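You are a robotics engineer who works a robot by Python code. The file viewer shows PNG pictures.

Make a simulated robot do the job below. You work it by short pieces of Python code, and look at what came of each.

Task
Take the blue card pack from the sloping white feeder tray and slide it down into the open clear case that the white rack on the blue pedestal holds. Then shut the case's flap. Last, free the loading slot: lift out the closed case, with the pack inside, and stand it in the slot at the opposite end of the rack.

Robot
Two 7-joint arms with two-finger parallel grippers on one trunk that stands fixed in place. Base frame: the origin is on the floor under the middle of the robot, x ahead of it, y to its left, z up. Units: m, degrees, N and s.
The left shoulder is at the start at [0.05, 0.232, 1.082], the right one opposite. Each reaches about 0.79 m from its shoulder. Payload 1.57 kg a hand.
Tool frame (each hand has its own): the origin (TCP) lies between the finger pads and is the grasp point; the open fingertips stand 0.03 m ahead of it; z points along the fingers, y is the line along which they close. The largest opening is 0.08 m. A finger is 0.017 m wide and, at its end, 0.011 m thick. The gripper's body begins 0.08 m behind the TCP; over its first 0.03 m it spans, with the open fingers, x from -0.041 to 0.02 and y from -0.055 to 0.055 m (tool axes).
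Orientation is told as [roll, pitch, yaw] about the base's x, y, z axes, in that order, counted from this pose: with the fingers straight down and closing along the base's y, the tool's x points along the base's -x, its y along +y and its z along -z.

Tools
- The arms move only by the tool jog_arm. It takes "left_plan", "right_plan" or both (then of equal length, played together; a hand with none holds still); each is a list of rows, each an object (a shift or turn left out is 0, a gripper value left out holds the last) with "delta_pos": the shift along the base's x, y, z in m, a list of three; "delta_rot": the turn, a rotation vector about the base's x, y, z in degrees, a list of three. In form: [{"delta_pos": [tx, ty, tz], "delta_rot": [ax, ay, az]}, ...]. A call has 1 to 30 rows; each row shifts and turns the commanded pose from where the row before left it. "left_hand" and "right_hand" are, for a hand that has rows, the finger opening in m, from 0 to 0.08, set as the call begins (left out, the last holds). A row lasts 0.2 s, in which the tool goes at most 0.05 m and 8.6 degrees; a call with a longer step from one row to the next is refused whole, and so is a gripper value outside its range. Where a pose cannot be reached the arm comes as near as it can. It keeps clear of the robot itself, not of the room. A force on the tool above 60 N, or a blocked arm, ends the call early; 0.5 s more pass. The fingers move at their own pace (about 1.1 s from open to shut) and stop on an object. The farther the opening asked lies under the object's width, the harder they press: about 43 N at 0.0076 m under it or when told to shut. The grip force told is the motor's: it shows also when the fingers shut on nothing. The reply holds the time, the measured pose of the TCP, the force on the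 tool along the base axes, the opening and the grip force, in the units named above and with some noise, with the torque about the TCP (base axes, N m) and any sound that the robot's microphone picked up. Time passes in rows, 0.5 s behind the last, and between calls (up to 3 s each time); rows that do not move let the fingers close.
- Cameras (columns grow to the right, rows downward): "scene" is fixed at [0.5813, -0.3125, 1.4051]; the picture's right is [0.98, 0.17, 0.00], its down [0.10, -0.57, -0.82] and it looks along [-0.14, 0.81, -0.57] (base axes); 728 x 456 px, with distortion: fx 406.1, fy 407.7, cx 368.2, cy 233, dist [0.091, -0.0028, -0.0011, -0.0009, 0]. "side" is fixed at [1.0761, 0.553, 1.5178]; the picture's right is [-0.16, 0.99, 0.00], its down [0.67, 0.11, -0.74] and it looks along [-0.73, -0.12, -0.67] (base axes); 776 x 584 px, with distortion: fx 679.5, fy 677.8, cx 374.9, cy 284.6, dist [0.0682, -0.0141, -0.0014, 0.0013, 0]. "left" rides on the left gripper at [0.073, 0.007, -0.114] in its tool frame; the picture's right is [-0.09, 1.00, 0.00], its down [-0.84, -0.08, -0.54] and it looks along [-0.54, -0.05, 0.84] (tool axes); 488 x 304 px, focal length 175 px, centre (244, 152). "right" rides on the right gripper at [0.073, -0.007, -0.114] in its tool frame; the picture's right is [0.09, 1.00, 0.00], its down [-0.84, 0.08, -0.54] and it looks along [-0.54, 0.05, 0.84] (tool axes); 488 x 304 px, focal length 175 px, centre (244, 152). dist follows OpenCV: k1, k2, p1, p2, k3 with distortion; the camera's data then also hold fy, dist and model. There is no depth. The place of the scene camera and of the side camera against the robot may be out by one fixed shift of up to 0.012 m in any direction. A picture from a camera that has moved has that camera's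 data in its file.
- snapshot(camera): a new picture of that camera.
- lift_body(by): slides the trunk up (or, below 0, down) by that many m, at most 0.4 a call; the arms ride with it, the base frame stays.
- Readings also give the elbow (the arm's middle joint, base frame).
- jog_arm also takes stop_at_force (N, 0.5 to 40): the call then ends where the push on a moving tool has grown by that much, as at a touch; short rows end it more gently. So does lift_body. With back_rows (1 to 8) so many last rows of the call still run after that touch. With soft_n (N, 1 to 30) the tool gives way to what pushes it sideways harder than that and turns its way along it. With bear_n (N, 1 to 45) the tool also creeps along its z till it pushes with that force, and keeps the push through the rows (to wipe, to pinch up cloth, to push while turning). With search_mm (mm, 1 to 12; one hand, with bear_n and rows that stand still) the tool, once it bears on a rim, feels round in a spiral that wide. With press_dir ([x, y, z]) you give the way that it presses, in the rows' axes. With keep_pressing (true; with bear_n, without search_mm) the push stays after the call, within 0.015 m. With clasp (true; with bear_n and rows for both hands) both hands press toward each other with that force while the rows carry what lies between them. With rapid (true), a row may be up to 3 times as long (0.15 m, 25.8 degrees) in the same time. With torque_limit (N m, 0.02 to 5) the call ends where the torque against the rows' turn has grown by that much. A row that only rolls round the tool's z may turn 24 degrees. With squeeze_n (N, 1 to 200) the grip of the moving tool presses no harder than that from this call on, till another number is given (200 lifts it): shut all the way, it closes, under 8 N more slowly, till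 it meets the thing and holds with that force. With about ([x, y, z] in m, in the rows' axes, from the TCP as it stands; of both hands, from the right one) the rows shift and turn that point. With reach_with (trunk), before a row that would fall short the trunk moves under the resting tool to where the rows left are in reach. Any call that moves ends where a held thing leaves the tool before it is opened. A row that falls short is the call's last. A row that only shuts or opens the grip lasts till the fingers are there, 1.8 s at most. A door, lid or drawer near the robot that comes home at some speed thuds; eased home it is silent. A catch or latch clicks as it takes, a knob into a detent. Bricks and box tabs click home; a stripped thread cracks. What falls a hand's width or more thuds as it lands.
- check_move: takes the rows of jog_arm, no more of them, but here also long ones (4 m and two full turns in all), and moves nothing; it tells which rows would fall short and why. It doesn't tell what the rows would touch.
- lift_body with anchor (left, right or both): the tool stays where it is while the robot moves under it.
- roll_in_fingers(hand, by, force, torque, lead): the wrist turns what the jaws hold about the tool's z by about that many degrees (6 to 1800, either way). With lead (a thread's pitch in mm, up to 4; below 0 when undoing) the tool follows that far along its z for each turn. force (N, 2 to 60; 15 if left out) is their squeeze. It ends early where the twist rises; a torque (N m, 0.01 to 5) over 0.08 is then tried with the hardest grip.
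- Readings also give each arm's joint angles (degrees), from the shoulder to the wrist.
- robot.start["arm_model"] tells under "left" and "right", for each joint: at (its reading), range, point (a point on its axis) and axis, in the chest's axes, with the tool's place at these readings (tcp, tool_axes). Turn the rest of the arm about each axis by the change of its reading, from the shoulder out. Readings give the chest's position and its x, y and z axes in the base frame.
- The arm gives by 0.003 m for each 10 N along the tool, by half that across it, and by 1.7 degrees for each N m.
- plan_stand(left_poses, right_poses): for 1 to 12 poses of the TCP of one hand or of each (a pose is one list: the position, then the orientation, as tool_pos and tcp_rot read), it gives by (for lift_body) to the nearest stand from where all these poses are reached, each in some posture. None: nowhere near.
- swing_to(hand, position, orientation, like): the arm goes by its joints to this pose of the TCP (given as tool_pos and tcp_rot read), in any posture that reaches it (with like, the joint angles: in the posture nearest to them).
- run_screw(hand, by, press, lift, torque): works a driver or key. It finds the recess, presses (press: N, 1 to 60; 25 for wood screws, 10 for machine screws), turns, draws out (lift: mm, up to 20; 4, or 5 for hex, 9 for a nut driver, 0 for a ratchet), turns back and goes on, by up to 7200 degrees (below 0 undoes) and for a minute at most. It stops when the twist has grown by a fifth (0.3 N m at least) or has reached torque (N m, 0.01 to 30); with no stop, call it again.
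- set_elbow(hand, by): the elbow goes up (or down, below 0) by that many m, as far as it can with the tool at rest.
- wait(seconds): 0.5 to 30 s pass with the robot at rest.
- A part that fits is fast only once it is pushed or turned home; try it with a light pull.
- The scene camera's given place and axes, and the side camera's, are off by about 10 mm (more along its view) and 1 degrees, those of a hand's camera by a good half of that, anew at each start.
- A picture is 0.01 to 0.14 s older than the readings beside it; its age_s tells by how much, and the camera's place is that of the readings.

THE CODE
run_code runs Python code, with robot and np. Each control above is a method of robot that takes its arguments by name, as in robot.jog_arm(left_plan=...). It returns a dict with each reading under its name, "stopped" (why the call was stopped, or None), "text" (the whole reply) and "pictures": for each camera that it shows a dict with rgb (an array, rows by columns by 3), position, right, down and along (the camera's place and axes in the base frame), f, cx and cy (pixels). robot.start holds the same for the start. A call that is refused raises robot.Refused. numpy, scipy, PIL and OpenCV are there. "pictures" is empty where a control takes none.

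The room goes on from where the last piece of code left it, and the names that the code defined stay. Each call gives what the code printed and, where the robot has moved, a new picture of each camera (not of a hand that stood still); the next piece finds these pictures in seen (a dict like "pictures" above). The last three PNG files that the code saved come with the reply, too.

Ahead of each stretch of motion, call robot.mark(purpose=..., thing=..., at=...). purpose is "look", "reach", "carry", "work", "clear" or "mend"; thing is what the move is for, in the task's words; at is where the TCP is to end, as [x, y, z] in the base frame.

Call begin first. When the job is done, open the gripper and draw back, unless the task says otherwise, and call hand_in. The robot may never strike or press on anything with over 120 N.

Request:
begin()

```text
The code runs in /workdir/runs/start0.
time_s: 0.0
left_tool_pos: [0.313, 0.3363, 1.1539]
left_tcp_rot: [0.0, 0.1, 0.1]
left_contact_force: [0.6, -0.3, -0.7]
left_moment: [0.0, -0.03, 0.0]
left_width: 0.0797
left_grip_force: 0.1
left_joint angles: [0.6, 130.0, 28.9, 101.0, 136.5, -104.4, 27.8]
left_elbow: [0.07, 0.4519, 1.2761]
right_tool_pos: [0.4027, 0.0805, 1.1317]
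right_tcp_rot: [0.1, 0.0, -0.2]
right_contact_force: [-0.3, 0.0, -0.4]
right_moment: [0.0, -0.02, -0.01]
right_width: 0.08
right_grip_force: 0.1
right_joint angles: [117.8, -11.2, -73.7, 51.9, -73.4, 114.1, -109.2]
right_elbow: [0.3001, -0.1554, 1.2179]
trunk travel left (down, up): [-0.25, 0.193]
chest position: [-0.0006, -0.0005, 1.0815]
chest axes: [[1.0, -0.0002, 0.0], [0.0002, 1.0, 0.0], [0.0, 0.0, 1.0]]
at 0 s; pictures: scene, right, left, side
```

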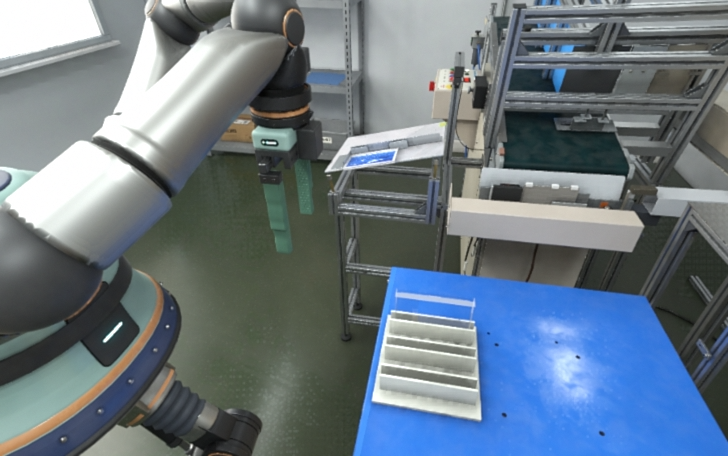

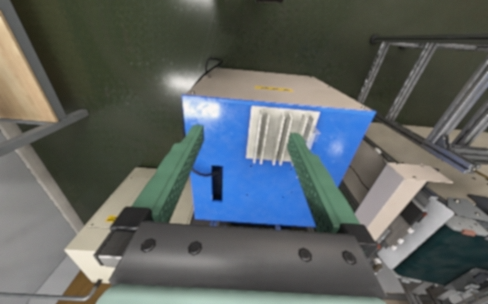

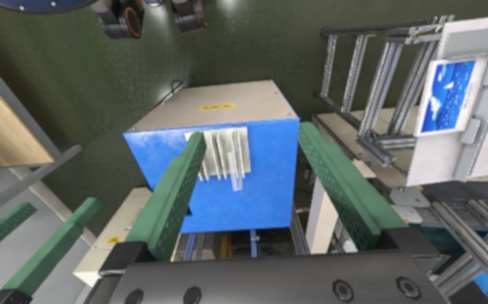

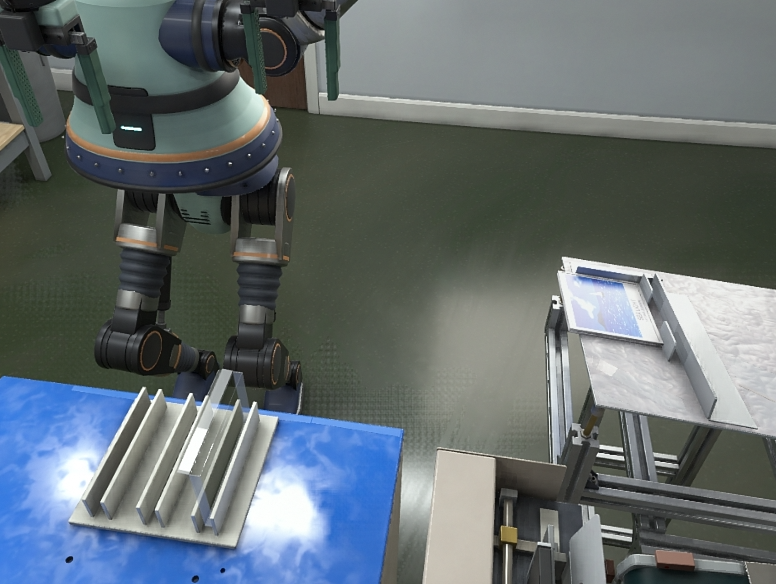

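```python
import numpy as np, cv2
from PIL import Image
S=robot.start
print(S.keys())
for k,v in S['pictures'].items():
    print(k,{a:(b if a!='rgb' else b.shape) for a,b in v.items()})
print(S['arm_model'])
def crop(p,x0,y0,x1,y1,s,name,grid=True):
    im=p['rgb'][y0:y1,x0:x1]
    im=cv2.resize(im,None,fx=s,fy=s,interpolation=cv2.INTER_CUBIC)
    im=np.ascontiguousarray(im)
    if grid:
        step=10 if s>=6 else 20
        for x in range((x0//step+1)*step,x1,step):
            X=int((x-x0+0.5)*s)
            cv2.line(im,(X,0),(X,8),(255,255,0),1); cv2.putText(im,str(x),(X-12,20),cv2.FONT_HERSHEY_SIMPLEX,0.4,(255,255,0),1)
        for y in range((y0//step+1)*step,y1,step):
            Y=int((y-y0+0.5)*s)
            cv2.line(im,(0,Y),(8,Y),(255,255,0),1); cv2.putText(im,str(y),(10,Y+4),cv2.FONT_HERSHEY_SIMPLEX,0.4,(255,255,0),1)
    Image.fromarray(im).save(name)
P0=S['pictures']
crop(P0['side'],55,355,295,565,5,'a.png')
crop(P0['side'],535,240,776,450,5,'b.png')
crop(P0['scene'],355,275,505,435,7,'c.png')
```

```text
dict_keys(['stopped', 'text', 'time_s', 'left_tool_pos', 'left_tcp_rot', 'left_contact_force', 'left_moment', 'left_width', 'left_grip_force', 'left_joint angles', 'left_elbow', 'right_tool_pos', 'right_tcp_rot', 'right_contact_force', 'right_moment', 'right_width', 'right_grip_force', 'right_joint angles', 'right_elbow', 'trunk travel left (down, up)', 'chest position', 'chest axes', 'pictures', 'arm_model'])
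scene {'position': array([ 0.5813, -0.3125,  1.4051]), 'right': array([0.9847, 0.1744, 0.    ]), 'down': array([ 0.1002, -0.5657, -0.8185]), 'along': array([-0.1427,  0.806 , -0.5745]), 'f': 406.1, 'cx': 368.2, 'cy': 233.0, 'fy': 407.7, 'dist': array([ 0.091 , -0.0028, -0.0011, -0.0009,  0.    ]), 'model': 'radial', 'age_s': 0.032, 'rgb': (456, 728, 3)}
right {'position': array([0.3313, 0.0751, 1.2467]), 'right': array([-9.150e-02,  9.958e-01, -5.000e-04]), 'down': array([0.8365, 0.0772, 0.5426]), 'along': array([ 0.5404,  0.0492, -0.84  ]), 'f': 175.0, 'cx': 244.0, 'cy': 152.0, 'age_s': 0.044, 'rgb': (304, 488, 3)}
left {'position': array([0.2394, 0.3431, 1.2685]), 'right': array([0.0908, 0.9958, 0.    ]), 'down': array([ 0.8375, -0.0764,  0.5412]), 'along': array([ 0.5389, -0.0491, -0.8409]), 'f': 175.0, 'cx': 244.0, 'cy': 152.0, 'age_s': 0.036, 'rgb': (304, 488, 3)}
side {'position': array([1.0761, 0.553 , 1.5178]), 'right': array([-0.1643,  0.9864,  0.    ]), 'down': array([ 0.665 ,  0.1107, -0.7386]), 'along': array([-0.7286, -0.1213, -0.6741]), 'f': 679.5, 'cx': 374.9, 'cy': 284.6, 'fy': 677.8, 'dist': array([ 0.0682, -0.0141, -0.0014,  0.0013,  0.    ]), 'model': 'radial', 'age_s': 0.04, 'rgb': (584, 776, 3)}
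{'left': {'at': [0.61, 129.97, 28.87, 101.04, 136.53, -104.4, 27.82], 'range': [[-66.0, 170.0], [-23.0, 147.0], [-147.0, 147.0], [2.0, 144.0], [-164.0, 164.0], [-115.0, 115.0], [-172.0, 172.0]], 'point': [[0.05, 0.1677, 0.0], [0.05, 0.2321, 0.0], [0.0494, 0.2998, 0.0567], [0.0654, 0.4516, 0.1967], [0.1468, 0.4243, 0.2335], [0.3128, 0.3369, 0.2819], [0.3129, 0.3369, 0.2269]], 'axis': [[0.0, -1.0, 0.0], [0.9999, 0.0, 0.0107], [0.0069, -0.7664, -0.6423], [0.4899, 0.5625, -0.666], [-0.8569, 0.4511, -0.2493], [-0.4658, -0.8849, -0.0004], [-0.0007, -0.0001, 1.0]], 'slides': [False, False, False, False, False, False, False], 'tcp': [0.313, 0.3369, 0.0719], 'tool_axes': [[-1.0, -0.0011, -0.0007], [-0.0011, 1.0, 0.0001], [0.0007, 0.0001, -1.0]]}, 'right': {'at': [117.82, -11.2, -73.68, 51.93, -73.37, 114.15, -109.22], 'range': [[-66.0, 170.0], [-23.0, 147.0], [-147.0, 147.0], [2.0, 144.0], [-164.0, 164.0], [-115.0, 115.0], [-172.0, 172.0]], 'point': [[0.05, -0.1677, 0.0], [0.05, -0.2321, 0.0], [0.1267, -0.2149, 0.0404], [0.2996, -0.1561, 0.1381], [0.3444, -0.0861, 0.1806], [0.4029, 0.0807, 0.26], [0.4029, 0.0808, 0.205]], 'axis': [[0.0, -1.0, 0.0], [0.4667, 0.0, -0.8844], [0.8676, 0.1942, 0.4578], [-0.3997, -0.2756, 0.8743], [0.3019, 0.8609, 0.4094], [-0.9437, 0.3309, 0.0002], [-0.0001, 0.0004, -1.0]], 'slides': [False, False, False, False, False, False, False], 'tcp': [0.4029, 0.0808, 0.05], 'tool_axes': [[-1.0, 0.0019, 0.0001], [0.0019, 1.0, 0.0004], [-0.0001, 0.0004, -1.0]]}}
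at 0 s; pictures: a.png, b.png, c.png
```

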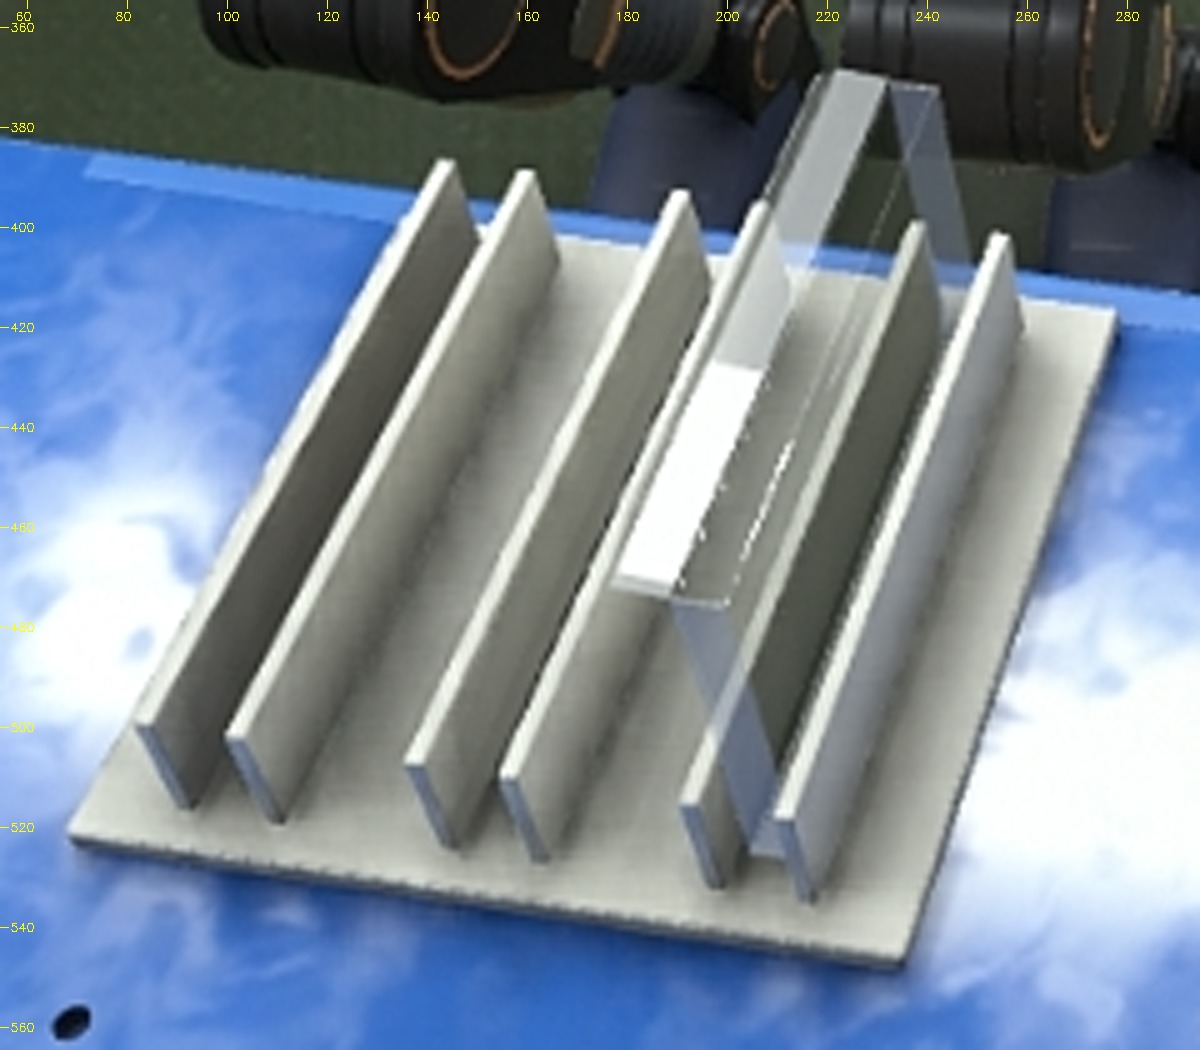

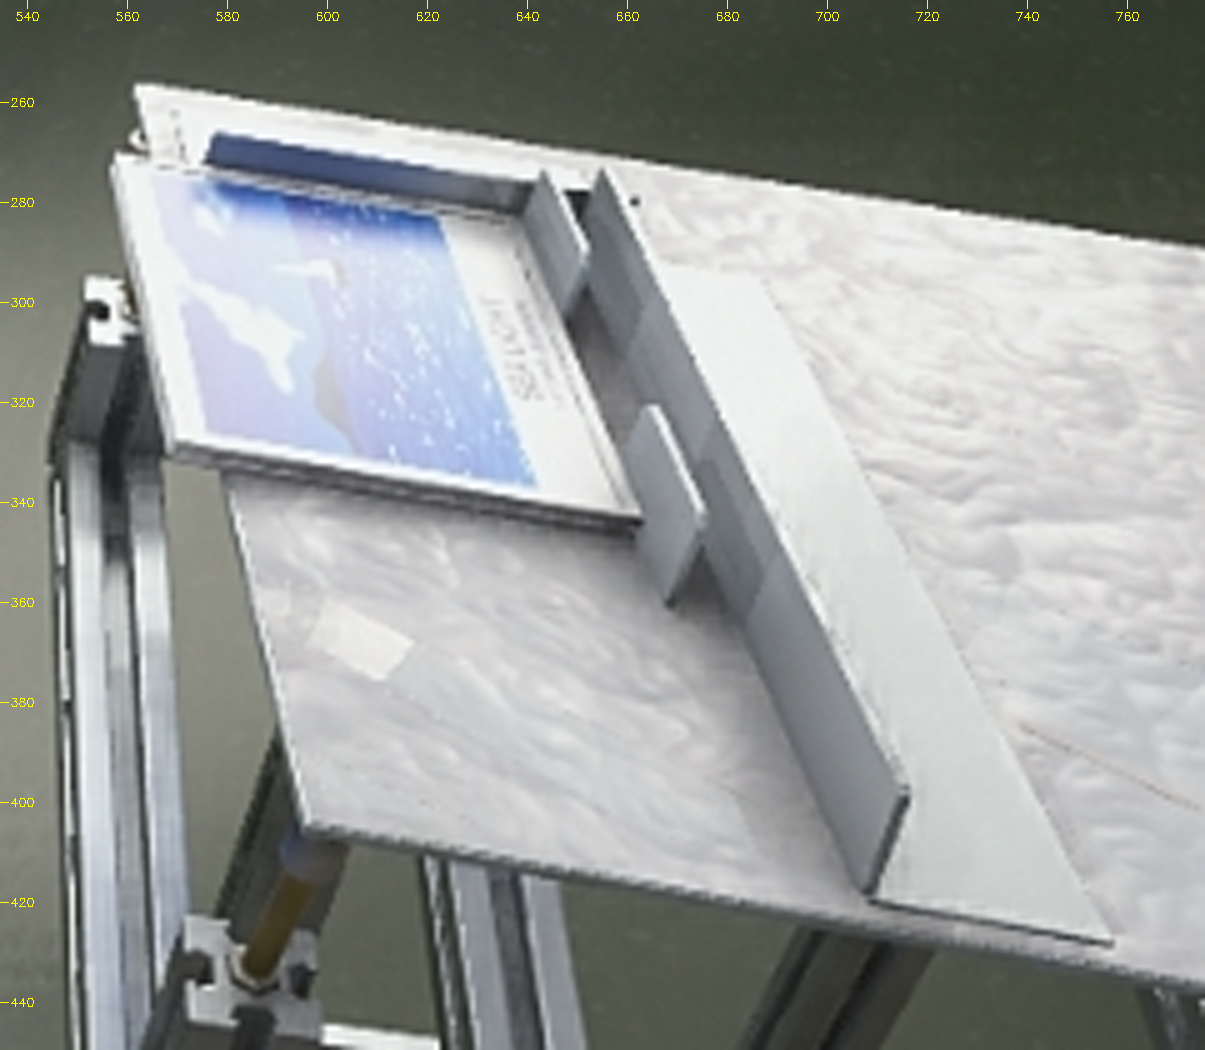

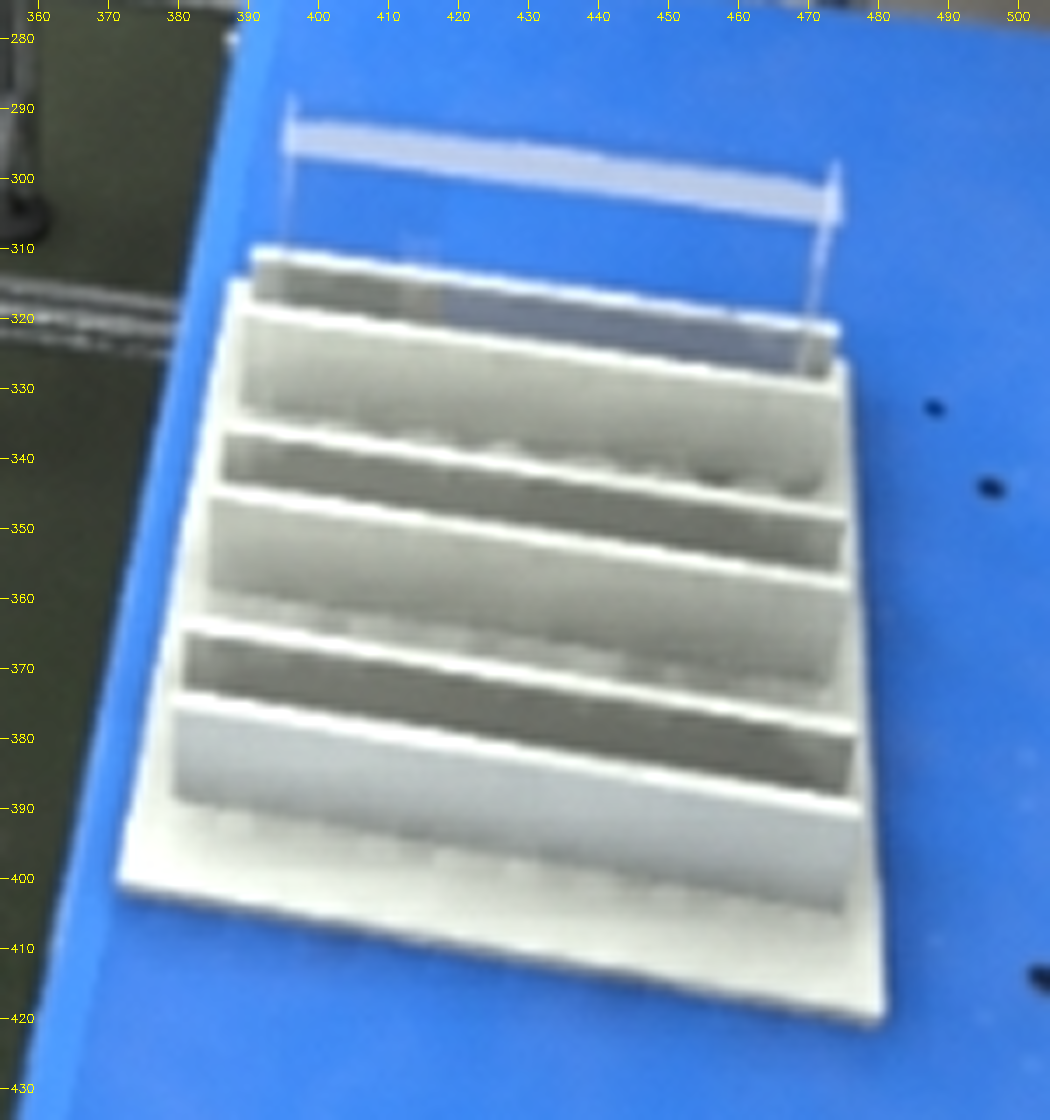

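```python
crop(P0['scene'],315,110,460,230,8,'a.png')
crop(P0['left'],385,10,488,200,6,'b.png')
crop(P0['left'],165,110,275,205,10,'c.png')
```

```text
at 0 s; pictures: a.png, b.png, c.png
```

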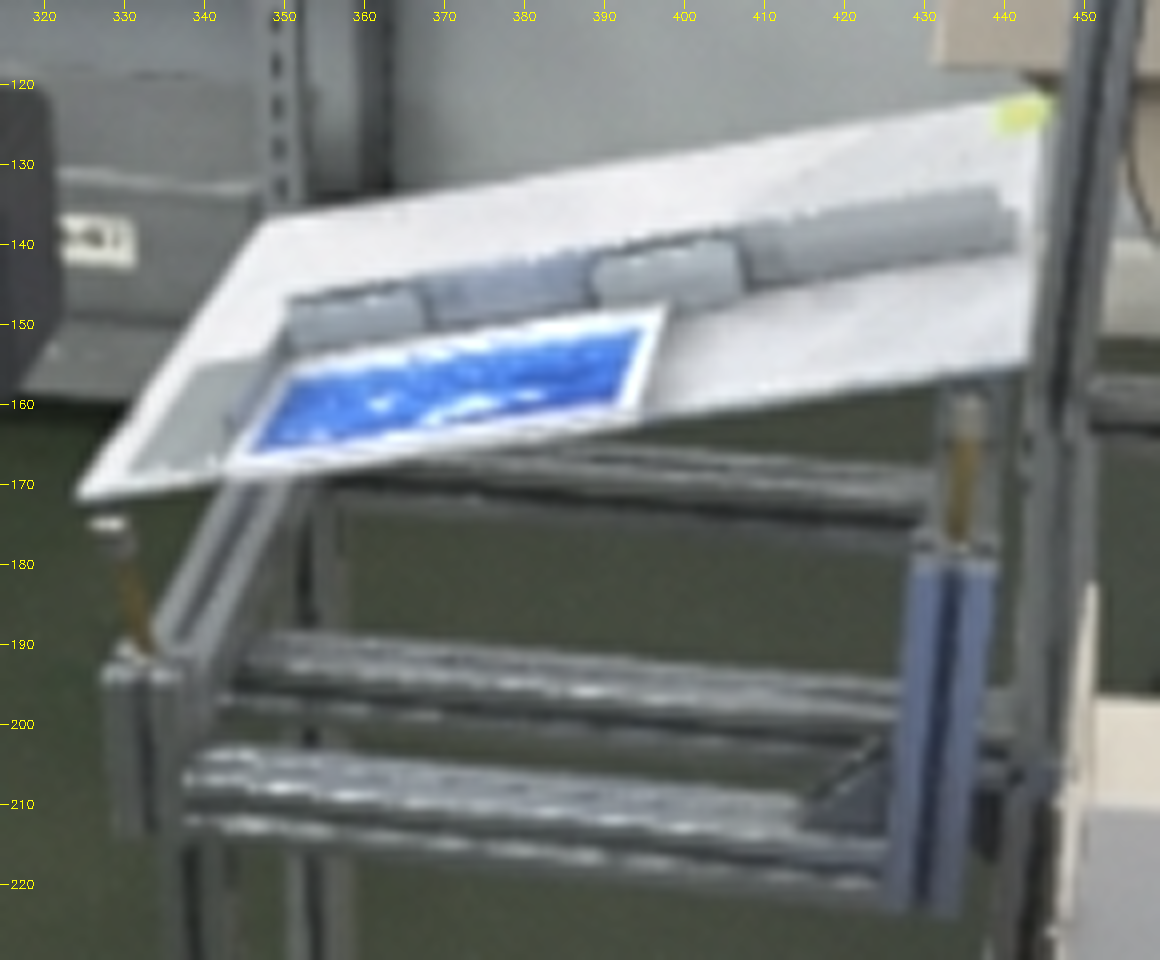

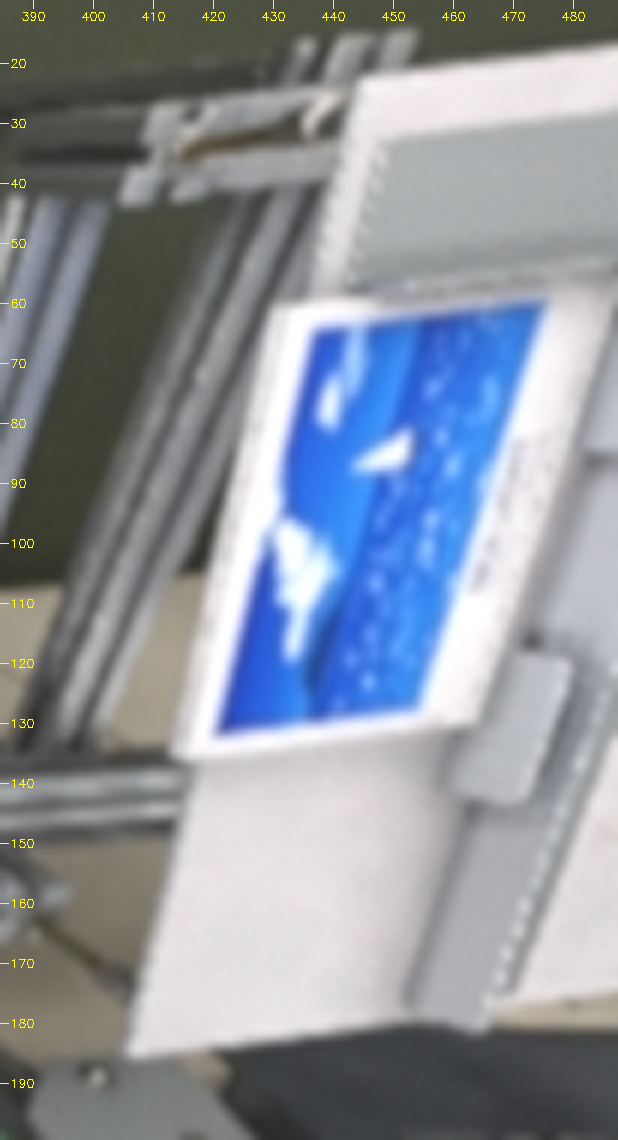

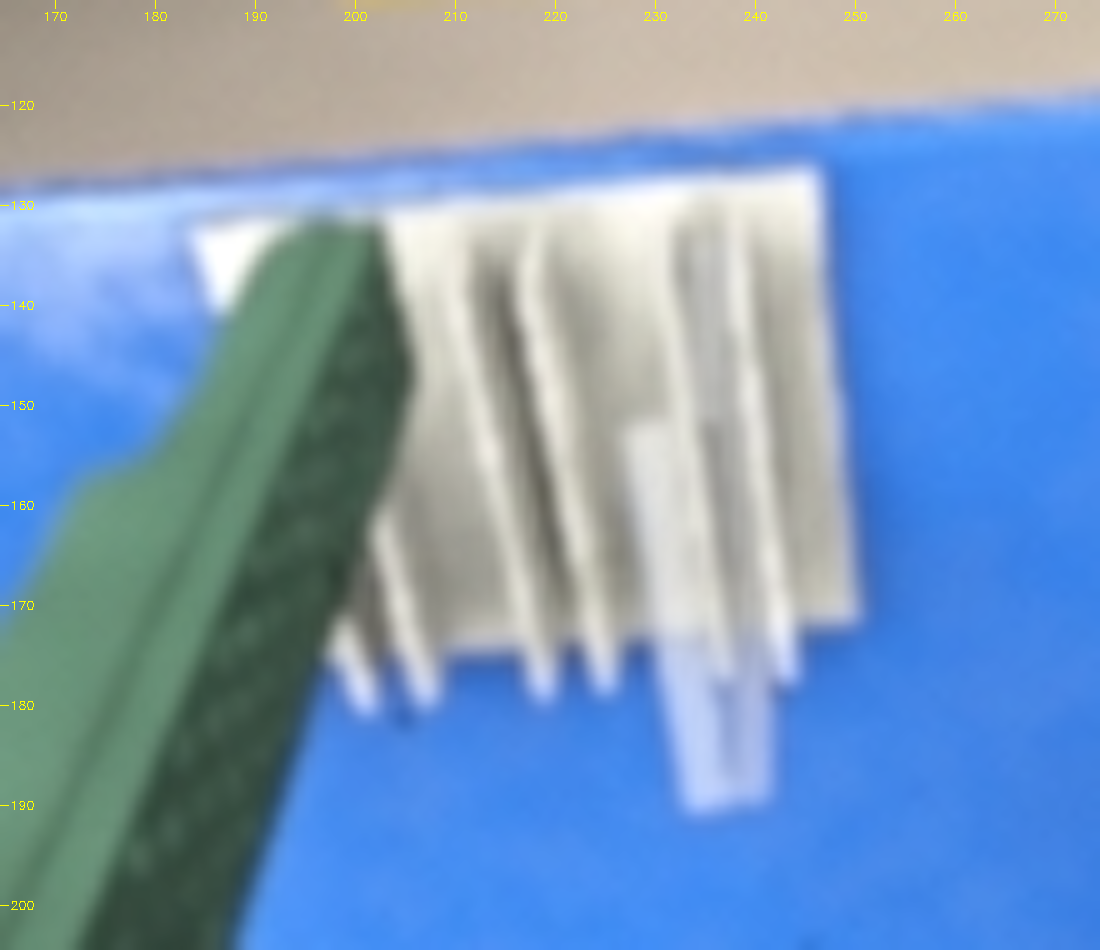

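```python
crop(P0['right'],235,90,345,185,10,'a.png')
crop(P0['side'],165,360,265,540,6,'b.png')
crop(P0['side'],545,250,685,365,8,'c.png')
```

```text
at 0 s; pictures: a.png, b.png, c.png
```

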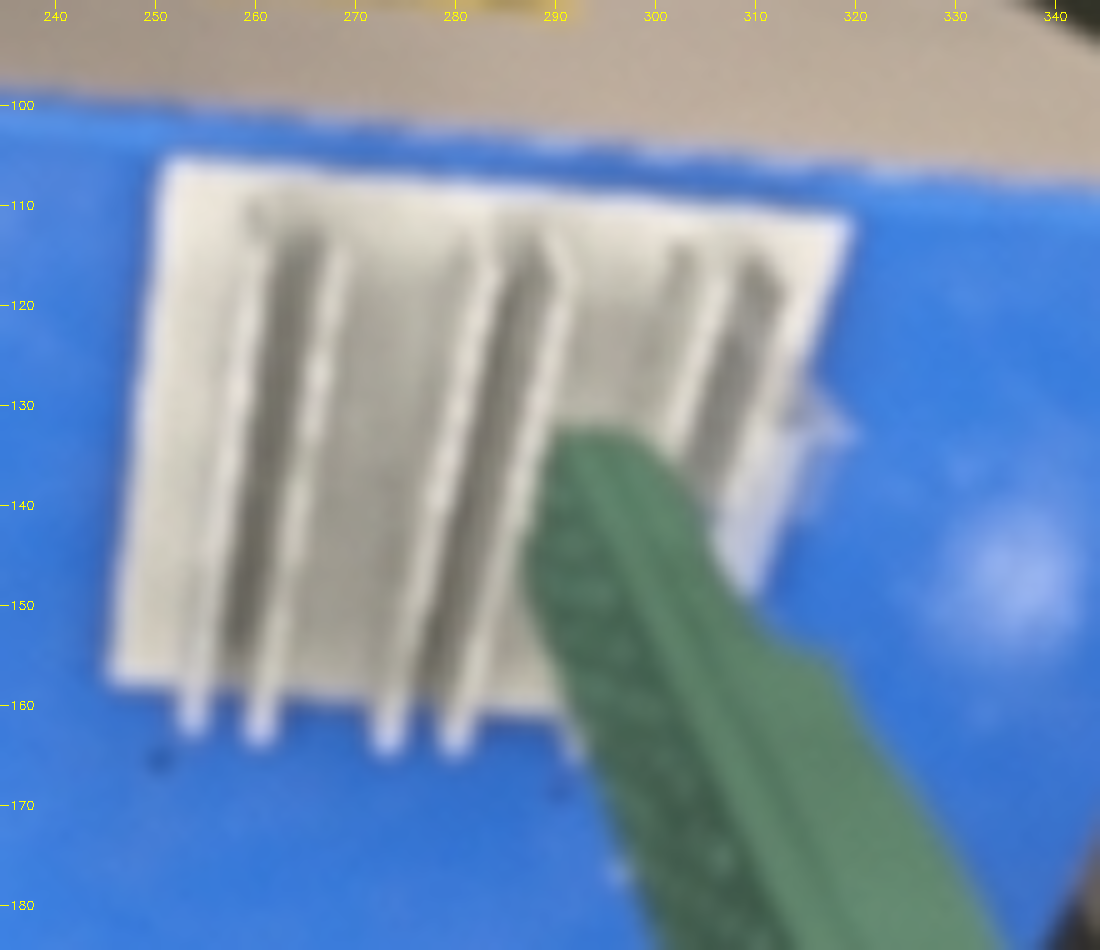

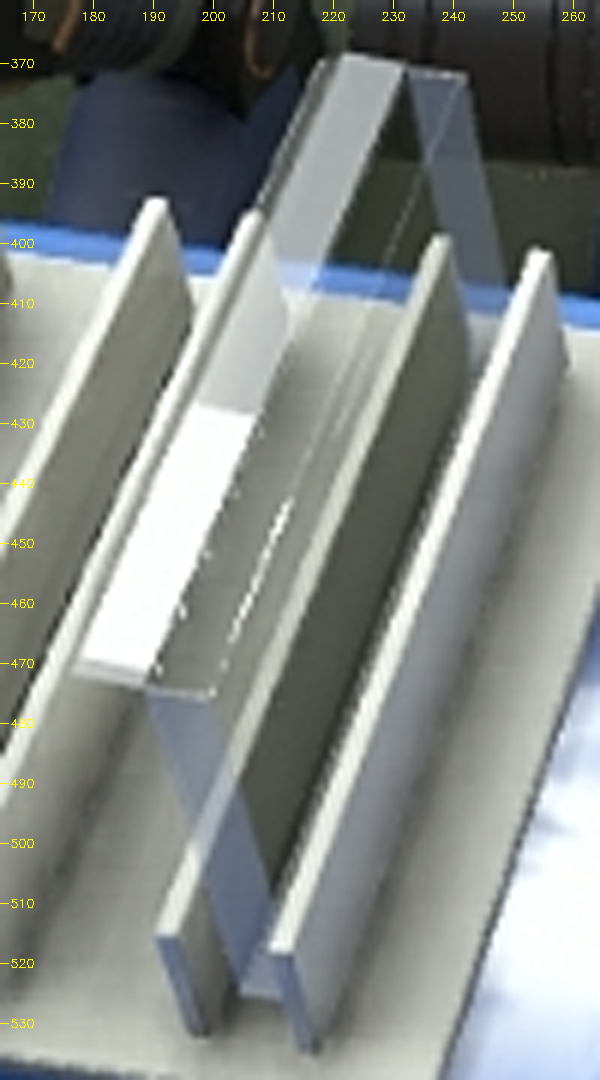

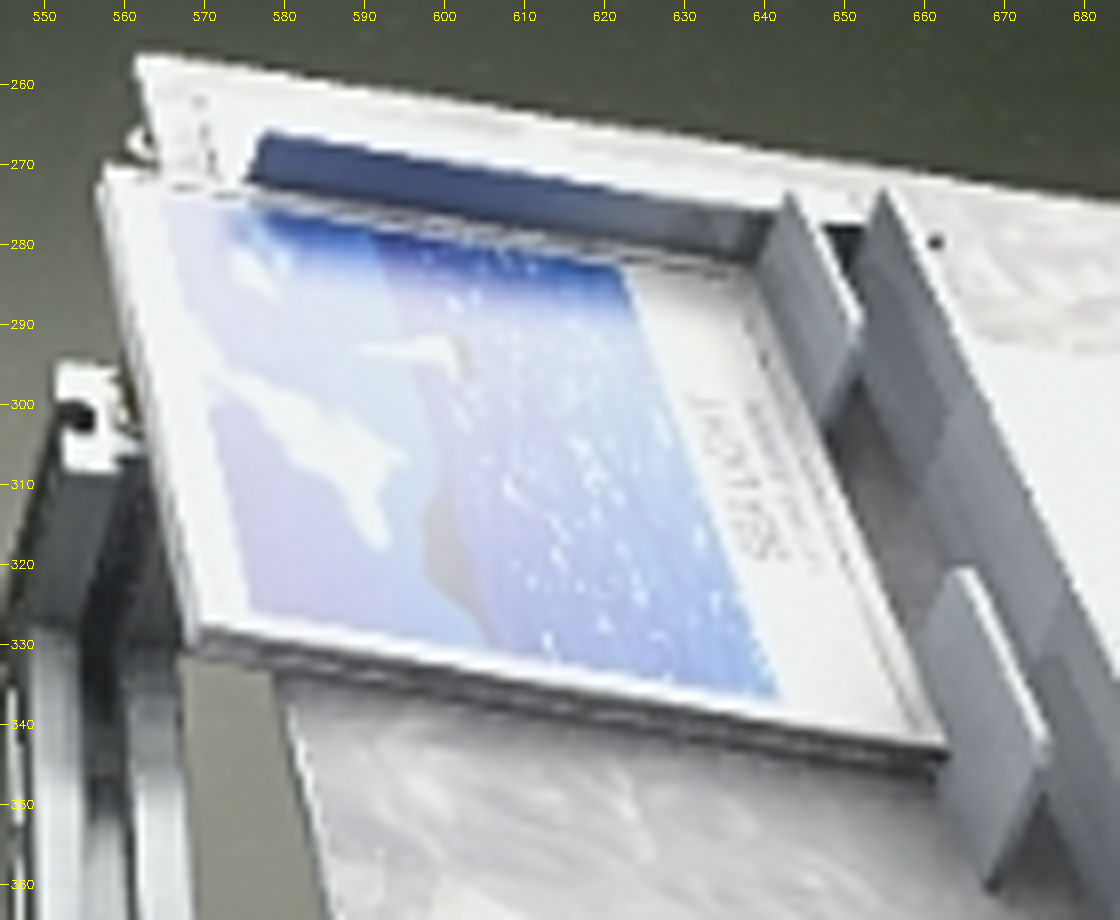

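```python
from scipy.spatial.transform import Rotation as Rot
from scipy.optimize import least_squares
np.set_printoptions(precision=4,suppress=True,linewidth=150)
def camR(p): 
    R=np.array([p['right'],p['down'],p['along']]).T
    U,_,Vt=np.linalg.svd(R); return U@Vt
def proj(p,X,c=None):
    X=np.atleast_2d(X); R=camR(p); t=np.array(p['position'])
    if c is not None:
        t=t+R@c[:3]; R=R@Rot.from_rotvec(c[3:6]).as_matrix()
    q=(X-t)@R; x=q[:,0]/q[:,2]; y=q[:,1]/q[:,2]
    if 'dist' in p:
        k1,k2,p1,p2,k3=p['dist']; r2=x*x+y*y; g=1+k1*r2+k2*r2*r2+k3*r2**3
        x,y=x*g+2*p1*x*y+p2*(r2+2*x*x), y*g+p1*(r2+2*y*y)+2*p2*x*y
    return np.c_[p['f']*x+p['cx']-0.5,p.get('fy',p['f'])*y+p['cy']-0.5]
def tri(obs,C=None):
    def f(X): return np.concatenate([(proj(p,X,None if C is None else C[n])[0]-np.array(uv)) for n,p,uv in obs])
    r=least_squares(f,[0.5,0.4,0.9]); return r.x,r.fun
def cv(x0,y0,s): return lambda X,Y:(X/s+x0-0.5,Y/s+y0-0.5)
sa=cv(55,355,5); sc=cv(355,275,7); lc=cv(165,110,10); rc=cv(235,90,10)
sb=cv(545,250,8); sb5=cv(535,240,5); sct=cv(315,110,8); lt=cv(385,10,6)
OBS={}
def add(name,cam,uv,P=P0): OBS.setdefault(name,[]).append((cam,P[cam],uv))
for n,a in dict(b_pm=(68,835),b_pp=(905,960),b_mp=(1117,311),w1p=(146,724),w2p=(237,738),w3p=(417,764),w4p=(510,778),w5p=(691,805),w6p=(786,819),w1m=(446,160),w2m=(525,171),w3m=(681,190),w4m=(759,201),w5m=(917,222),w6m=(998,233),
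   c_pm=(672,597),c_pp=(729,603),c_mm=(888,81),c_mp=(938,88),f_p=(618,574),f_m=(838,68)).items(): add(n,'side',sa(*a))
for n,a in dict(b_mm=(118,880),b_pm=(885,1015),b_pp=(848,360),b_mp=(229,280),w1m=(172,700),w2m=(182,623),w3m=(208,487),w4m=(220,424),w5m=(241,308),w6m=(251,253),w1p=(860,808),w2p=(857,727),w3p=(850,583),w4p=(846,513),w5p=(842,388),w6p=(840,330),
   c_mp=(292,94),c_pp=(837,160),c_mm=(288,119),c_pm=(838,187),f_m=(283,152),f_p=(841,223)).items(): add(n,'scene',sc(*a))
for n,a in dict(b_mm=(188,224),b_mp=(820,168),b_pp=(860,622),w1p=(368,716),w2p=(428,709),w3p=(545,701),w4p=(606,695),w6p=(788,686),c_pp=(772,802),f_p=(686,814),f_m=(622,424)).items(): add(n,'left',lc(*a))
for n,a in dict(b_mm=(165,156),b_mp=(853,216),b_pm=(107,684),w1p=(192,738),w2p=(258,745),w3p=(386,755),w4p=(453,758)).items(): add(n,'right',rc(*a))
# pack & tray
for n,a in dict(p_mm=(106,168),p_pm=(200,624),p_pp=(946,744),t_mm=(135,54),i_pm=(250,612),i_pp=(781,699),i_mp=(622,267),i_mm=(160,200)).items(): add(n,'side',sb(*a))
add('t_pm','side',sb5(305,824))
for n,a in dict(p_mm=(224,464),p_pm=(637,409),p_pp=(668,304),t_mm=(77,492),t_pm=(1028,358),i_mm=(247,453),i_pm=(617,400),i_pp=(647,326),i_mp=(293,377)).items(): add(n,'scene',sct(*a))
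for n,a in dict(p_mm=(277,307),p_pm=(180,758),p_pp=(478,722),t_mm=(361,75),t_pm=(128,1057),i_mm=(313,329),i_pm=(213,738),i_pp=(419,709),i_mp=(549,300)).items(): add(n,'left',lt(*a))
for n,o in OBS.items():
    if len(o)>1:
        X,r=tri(o); print(n,X,np.round(r,1))
```

```text
b_pm [0.7095 0.113  0.7285] [ 3.5 -2.7  3.5  3.7 -0.8  4. ]
b_pp [0.7089 0.3245 0.7249] [ 2.4 -1.6  1.7  3.8 -1.1  4.5]
b_mp [0.5096 0.3245 0.7193] [ 4.4 -2.2 -1.6  4.4 -1.3  5.2 -2.6  3. ]
w1p [0.6981 0.1391 0.7671] [ 3.8 -2.6  2.6  4.5  0.6  3.5 -1.4  3.1]
w2p [0.6983 0.162  0.7667] [ 3.7 -2.4  2.3  4.5  0.4  3.8 -1.4  2.9]
w3p [0.6983 0.2067 0.7659] [ 3.3 -2.1  1.9  4.4  0.1  3.6 -1.5  2.7]
w4p [0.6981 0.2298 0.7654] [ 3.3 -2.1  1.7  4.4 -0.   3.7 -1.7  2.7]
w5p [0.7015 0.2749 0.7709] [ 1.5 -1.8  3.3  2.4]
w6p [0.6995 0.2975 0.7664] [ 2.2 -1.5  1.7  3.5 -0.7  3.9]
w1m [0.5274 0.1383 0.7724] [ 1.6 -2.3  2.8  2.3]
w2m [0.5271 0.1612 0.7721] [ 1.7 -2.5  3.1  2.6]
w3m [0.5274 0.206  0.7722] [ 1.5 -2.2  2.8  2.4]
w4m [0.5276 0.2284 0.772 ] [ 1.4 -2.1  2.7  2.4]
w5m [0.5275 0.2731 0.7713] [ 1.2 -1.9  2.5  2.3]
w6m [0.5275 0.296  0.7709] [ 1.1 -1.8  2.4  2.2]
c_pm [0.6904 0.2793 0.8431] [ 1.5 -2.   3.4  2.6]
c_pp [0.6876 0.2916 0.8382] [ 2.3 -1.4  1.4  3.6 -1.3  4.1]
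c_mm [0.5378 0.2785 0.8435] [ 1.2 -1.9  2.5  2.4]
c_mp [0.537  0.2912 0.8418] [ 1.  -1.7  2.2  2.1]
f_p [0.6865 0.2651 0.8413] [ 1.9 -1.2  1.1  3.2 -0.3  3.8]
f_m [0.5321 0.2645 0.8385] [ 2.7 -1.5 -0.6  4.1 -0.5  5.8]
b_mm [0.5052 0.1176 0.7236] [-3.7  1.6  2.9  3.9  1.2  2.2]
p_mm [0.3146 0.6959 0.8872] [ 5.6 -4.  -5.6  3.3 -4.9  4.2]
p_pm [0.4647 0.6967 0.9217] [ 4.6 -2.7 -4.   2.8 -6.2  4.2]
p_pp [0.4613 0.8066 0.9135] [ 5.  -4.  -4.2  2.2 -7.4  3.2]
t_mm [0.2525 0.709  0.8665] [ 6.9 -5.2 -6.8  2.5 -5.6  4. ]
i_pm [0.4576 0.7055 0.9197] [ 5.2 -3.3 -3.6  3.  -7.   4. ]
i_pp [0.4554 0.7841 0.9128] [ 5.  -3.7 -4.5  2.7 -7.   3.7]
i_mp [0.3195 0.7839 0.8833] [ 6.3 -5.3 -5.7  2.3 -6.5  3.3]
i_mm [0.3215 0.7059 0.8886] [ 6.7 -4.8 -5.3  2.8 -6.6  3.9]
t_pm [0.5983 0.711  0.9439] [ 3.5 -2.1 -2.   2.9 -6.6  3.6]
at 0 s; pictures: none, as the robot has not moved
```

```python
R0=np.diag([-1.,1,-1])
def toolR(rpy): return Rot.from_euler('xyz',rpy,degrees=True).as_matrix()@R0
def tips(pos,rpy,w):
    R=toolR(rpy); out=[]
    for sy in (-1,1):
        for yy in (w/2,w/2+0.011):
            for xx in (-0.0085,0.0085):
                out.append(np.array(pos)+R@np.array([xx,sy*yy,0.03]))
    return np.array(out)
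def overlay(p,x0,y0,x1,y1,s,name,pts=None,lines=None,c=None):
    crop(p,x0,y0,x1,y1,s,name)
    im=np.array(Image.open(name))
    def px(X):
        uv=proj(p,X,c); return np.c_[(uv[:,0]-x0+0.5)*s,(uv[:,1]-y0+0.5)*s]
    if pts is not None:
        for u in px(pts): cv2.circle(im,(int(round(u[0])),int(round(u[1]))),2,(255,0,0),-1)
    for L in (lines or []):
        u=px(np.array(L)); cv2.polylines(im,[np.round(u*16).astype(np.int32)],False,(255,0,0),1,cv2.LINE_AA,4)
    Image.fromarray(im).save(name)
TL=tips(S['left_tool_pos'],S['left_tcp_rot'],0.08); TR=tips(S['right_tool_pos'],S['right_tcp_rot'],0.08)
overlay(P0['scene'],250,165,330,265,10,'a.png',np.r_[TL,TR])
overlay(P0['side'],0,60,130,150,9,'b.png',np.r_[TL,TR])
overlay(P0['side'],235,40,355,115,9,'c.png',np.r_[TL,TR])
print(proj(P0['scene'],TR),proj(P0['side'],TR),proj(P0['side'],TL))
```

```text
[[278.0753 259.303 ]
 [264.3178 257.7305]
 [274.6716 265.2031]
 [260.6597 263.5796]
 [299.3597 222.2494]
 [287.1892 220.9871]
 [301.8863 217.8324]
 [289.9038 216.6058]] [[ 43.4342 124.0986]
 [ 50.7417 117.2198]
 [ 34.7065 123.2155]
 [ 42.1416 116.3585]
 [107.3098 130.4999]
 [113.685  123.4586]
 [116.1517 131.3767]
 [122.398  124.3126]] [[269.9801  91.033 ]
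 [273.663   84.7478]
 [261.3544  90.3074]
 [265.1552  84.0422]
 [333.3742  96.2416]
 [336.1877  89.8084]
 [342.1899  96.9482]
 [344.8818  90.4944]]
at 0 s; pictures: a.png, b.png, c.png
```

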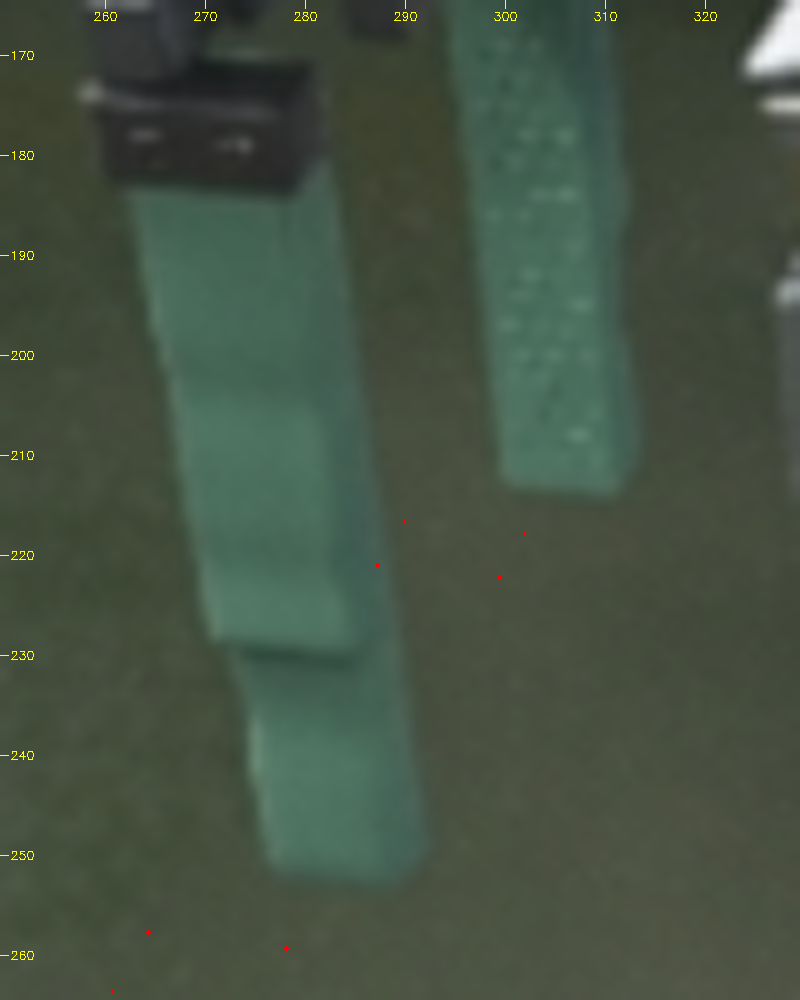

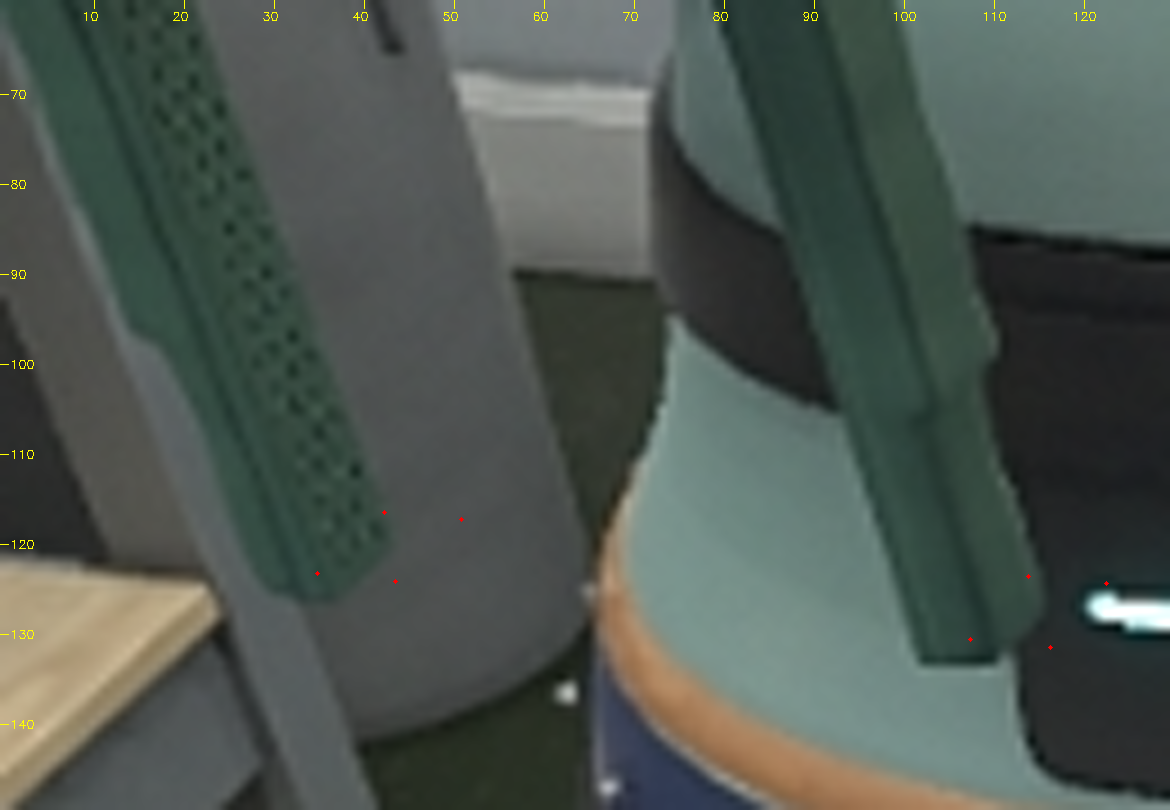

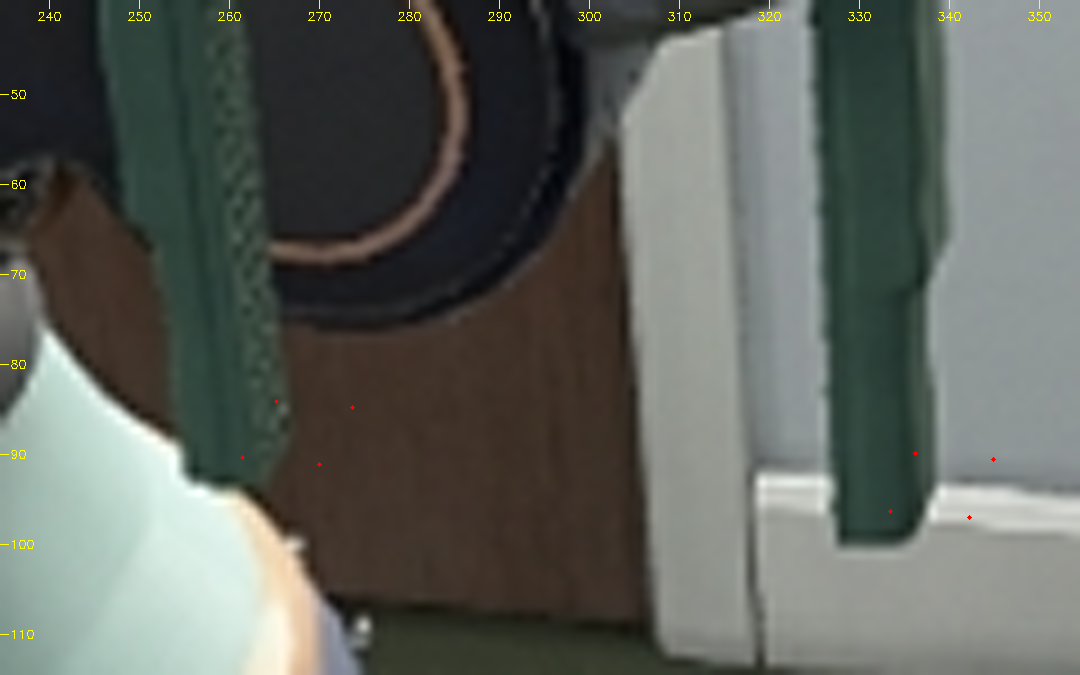

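```python
overlay(P0['left'],150,105,350,205,6,'a.png',np.r_[TL,TR])
overlay(P0['right'],150,105,350,205,6,'b.png',np.r_[TL,TR])
overlay(P0['left'],0,180,120,280,8,'c.png',np.r_[TL,TR])
print(proj(P0['left'],TL),proj(P0['right'],TR),proj(P0['left'],TR))
```

```text
[[202.7703 145.3427]
 [198.6852 129.3357]
 [191.5423 146.2509]
 [186.8248 130.3515]
 [286.6943 138.554 ]
 [287.4778 121.731 ]
 [298.5552 137.5946]
 [300.0469 120.6545]] [[198.849  135.7776]
 [198.022  118.6949]
 [186.9218 134.7662]
 [185.3784 117.5622]
 [283.2494 142.9346]
 [287.3473 126.6968]
 [294.5421 143.8921]
 [299.2797 127.7658]] [[ 41.6222 205.5928]
 [ 32.7768 197.2232]
 [ 34.3328 206.0384]
 [ 25.2278 197.7046]
 [ 95.5997 202.2936]
 [ 88.7157 193.6561]
 [103.1568 201.8317]
 [ 96.5529 193.1564]]
at 0 s; pictures: a.png, b.png, c.png
```

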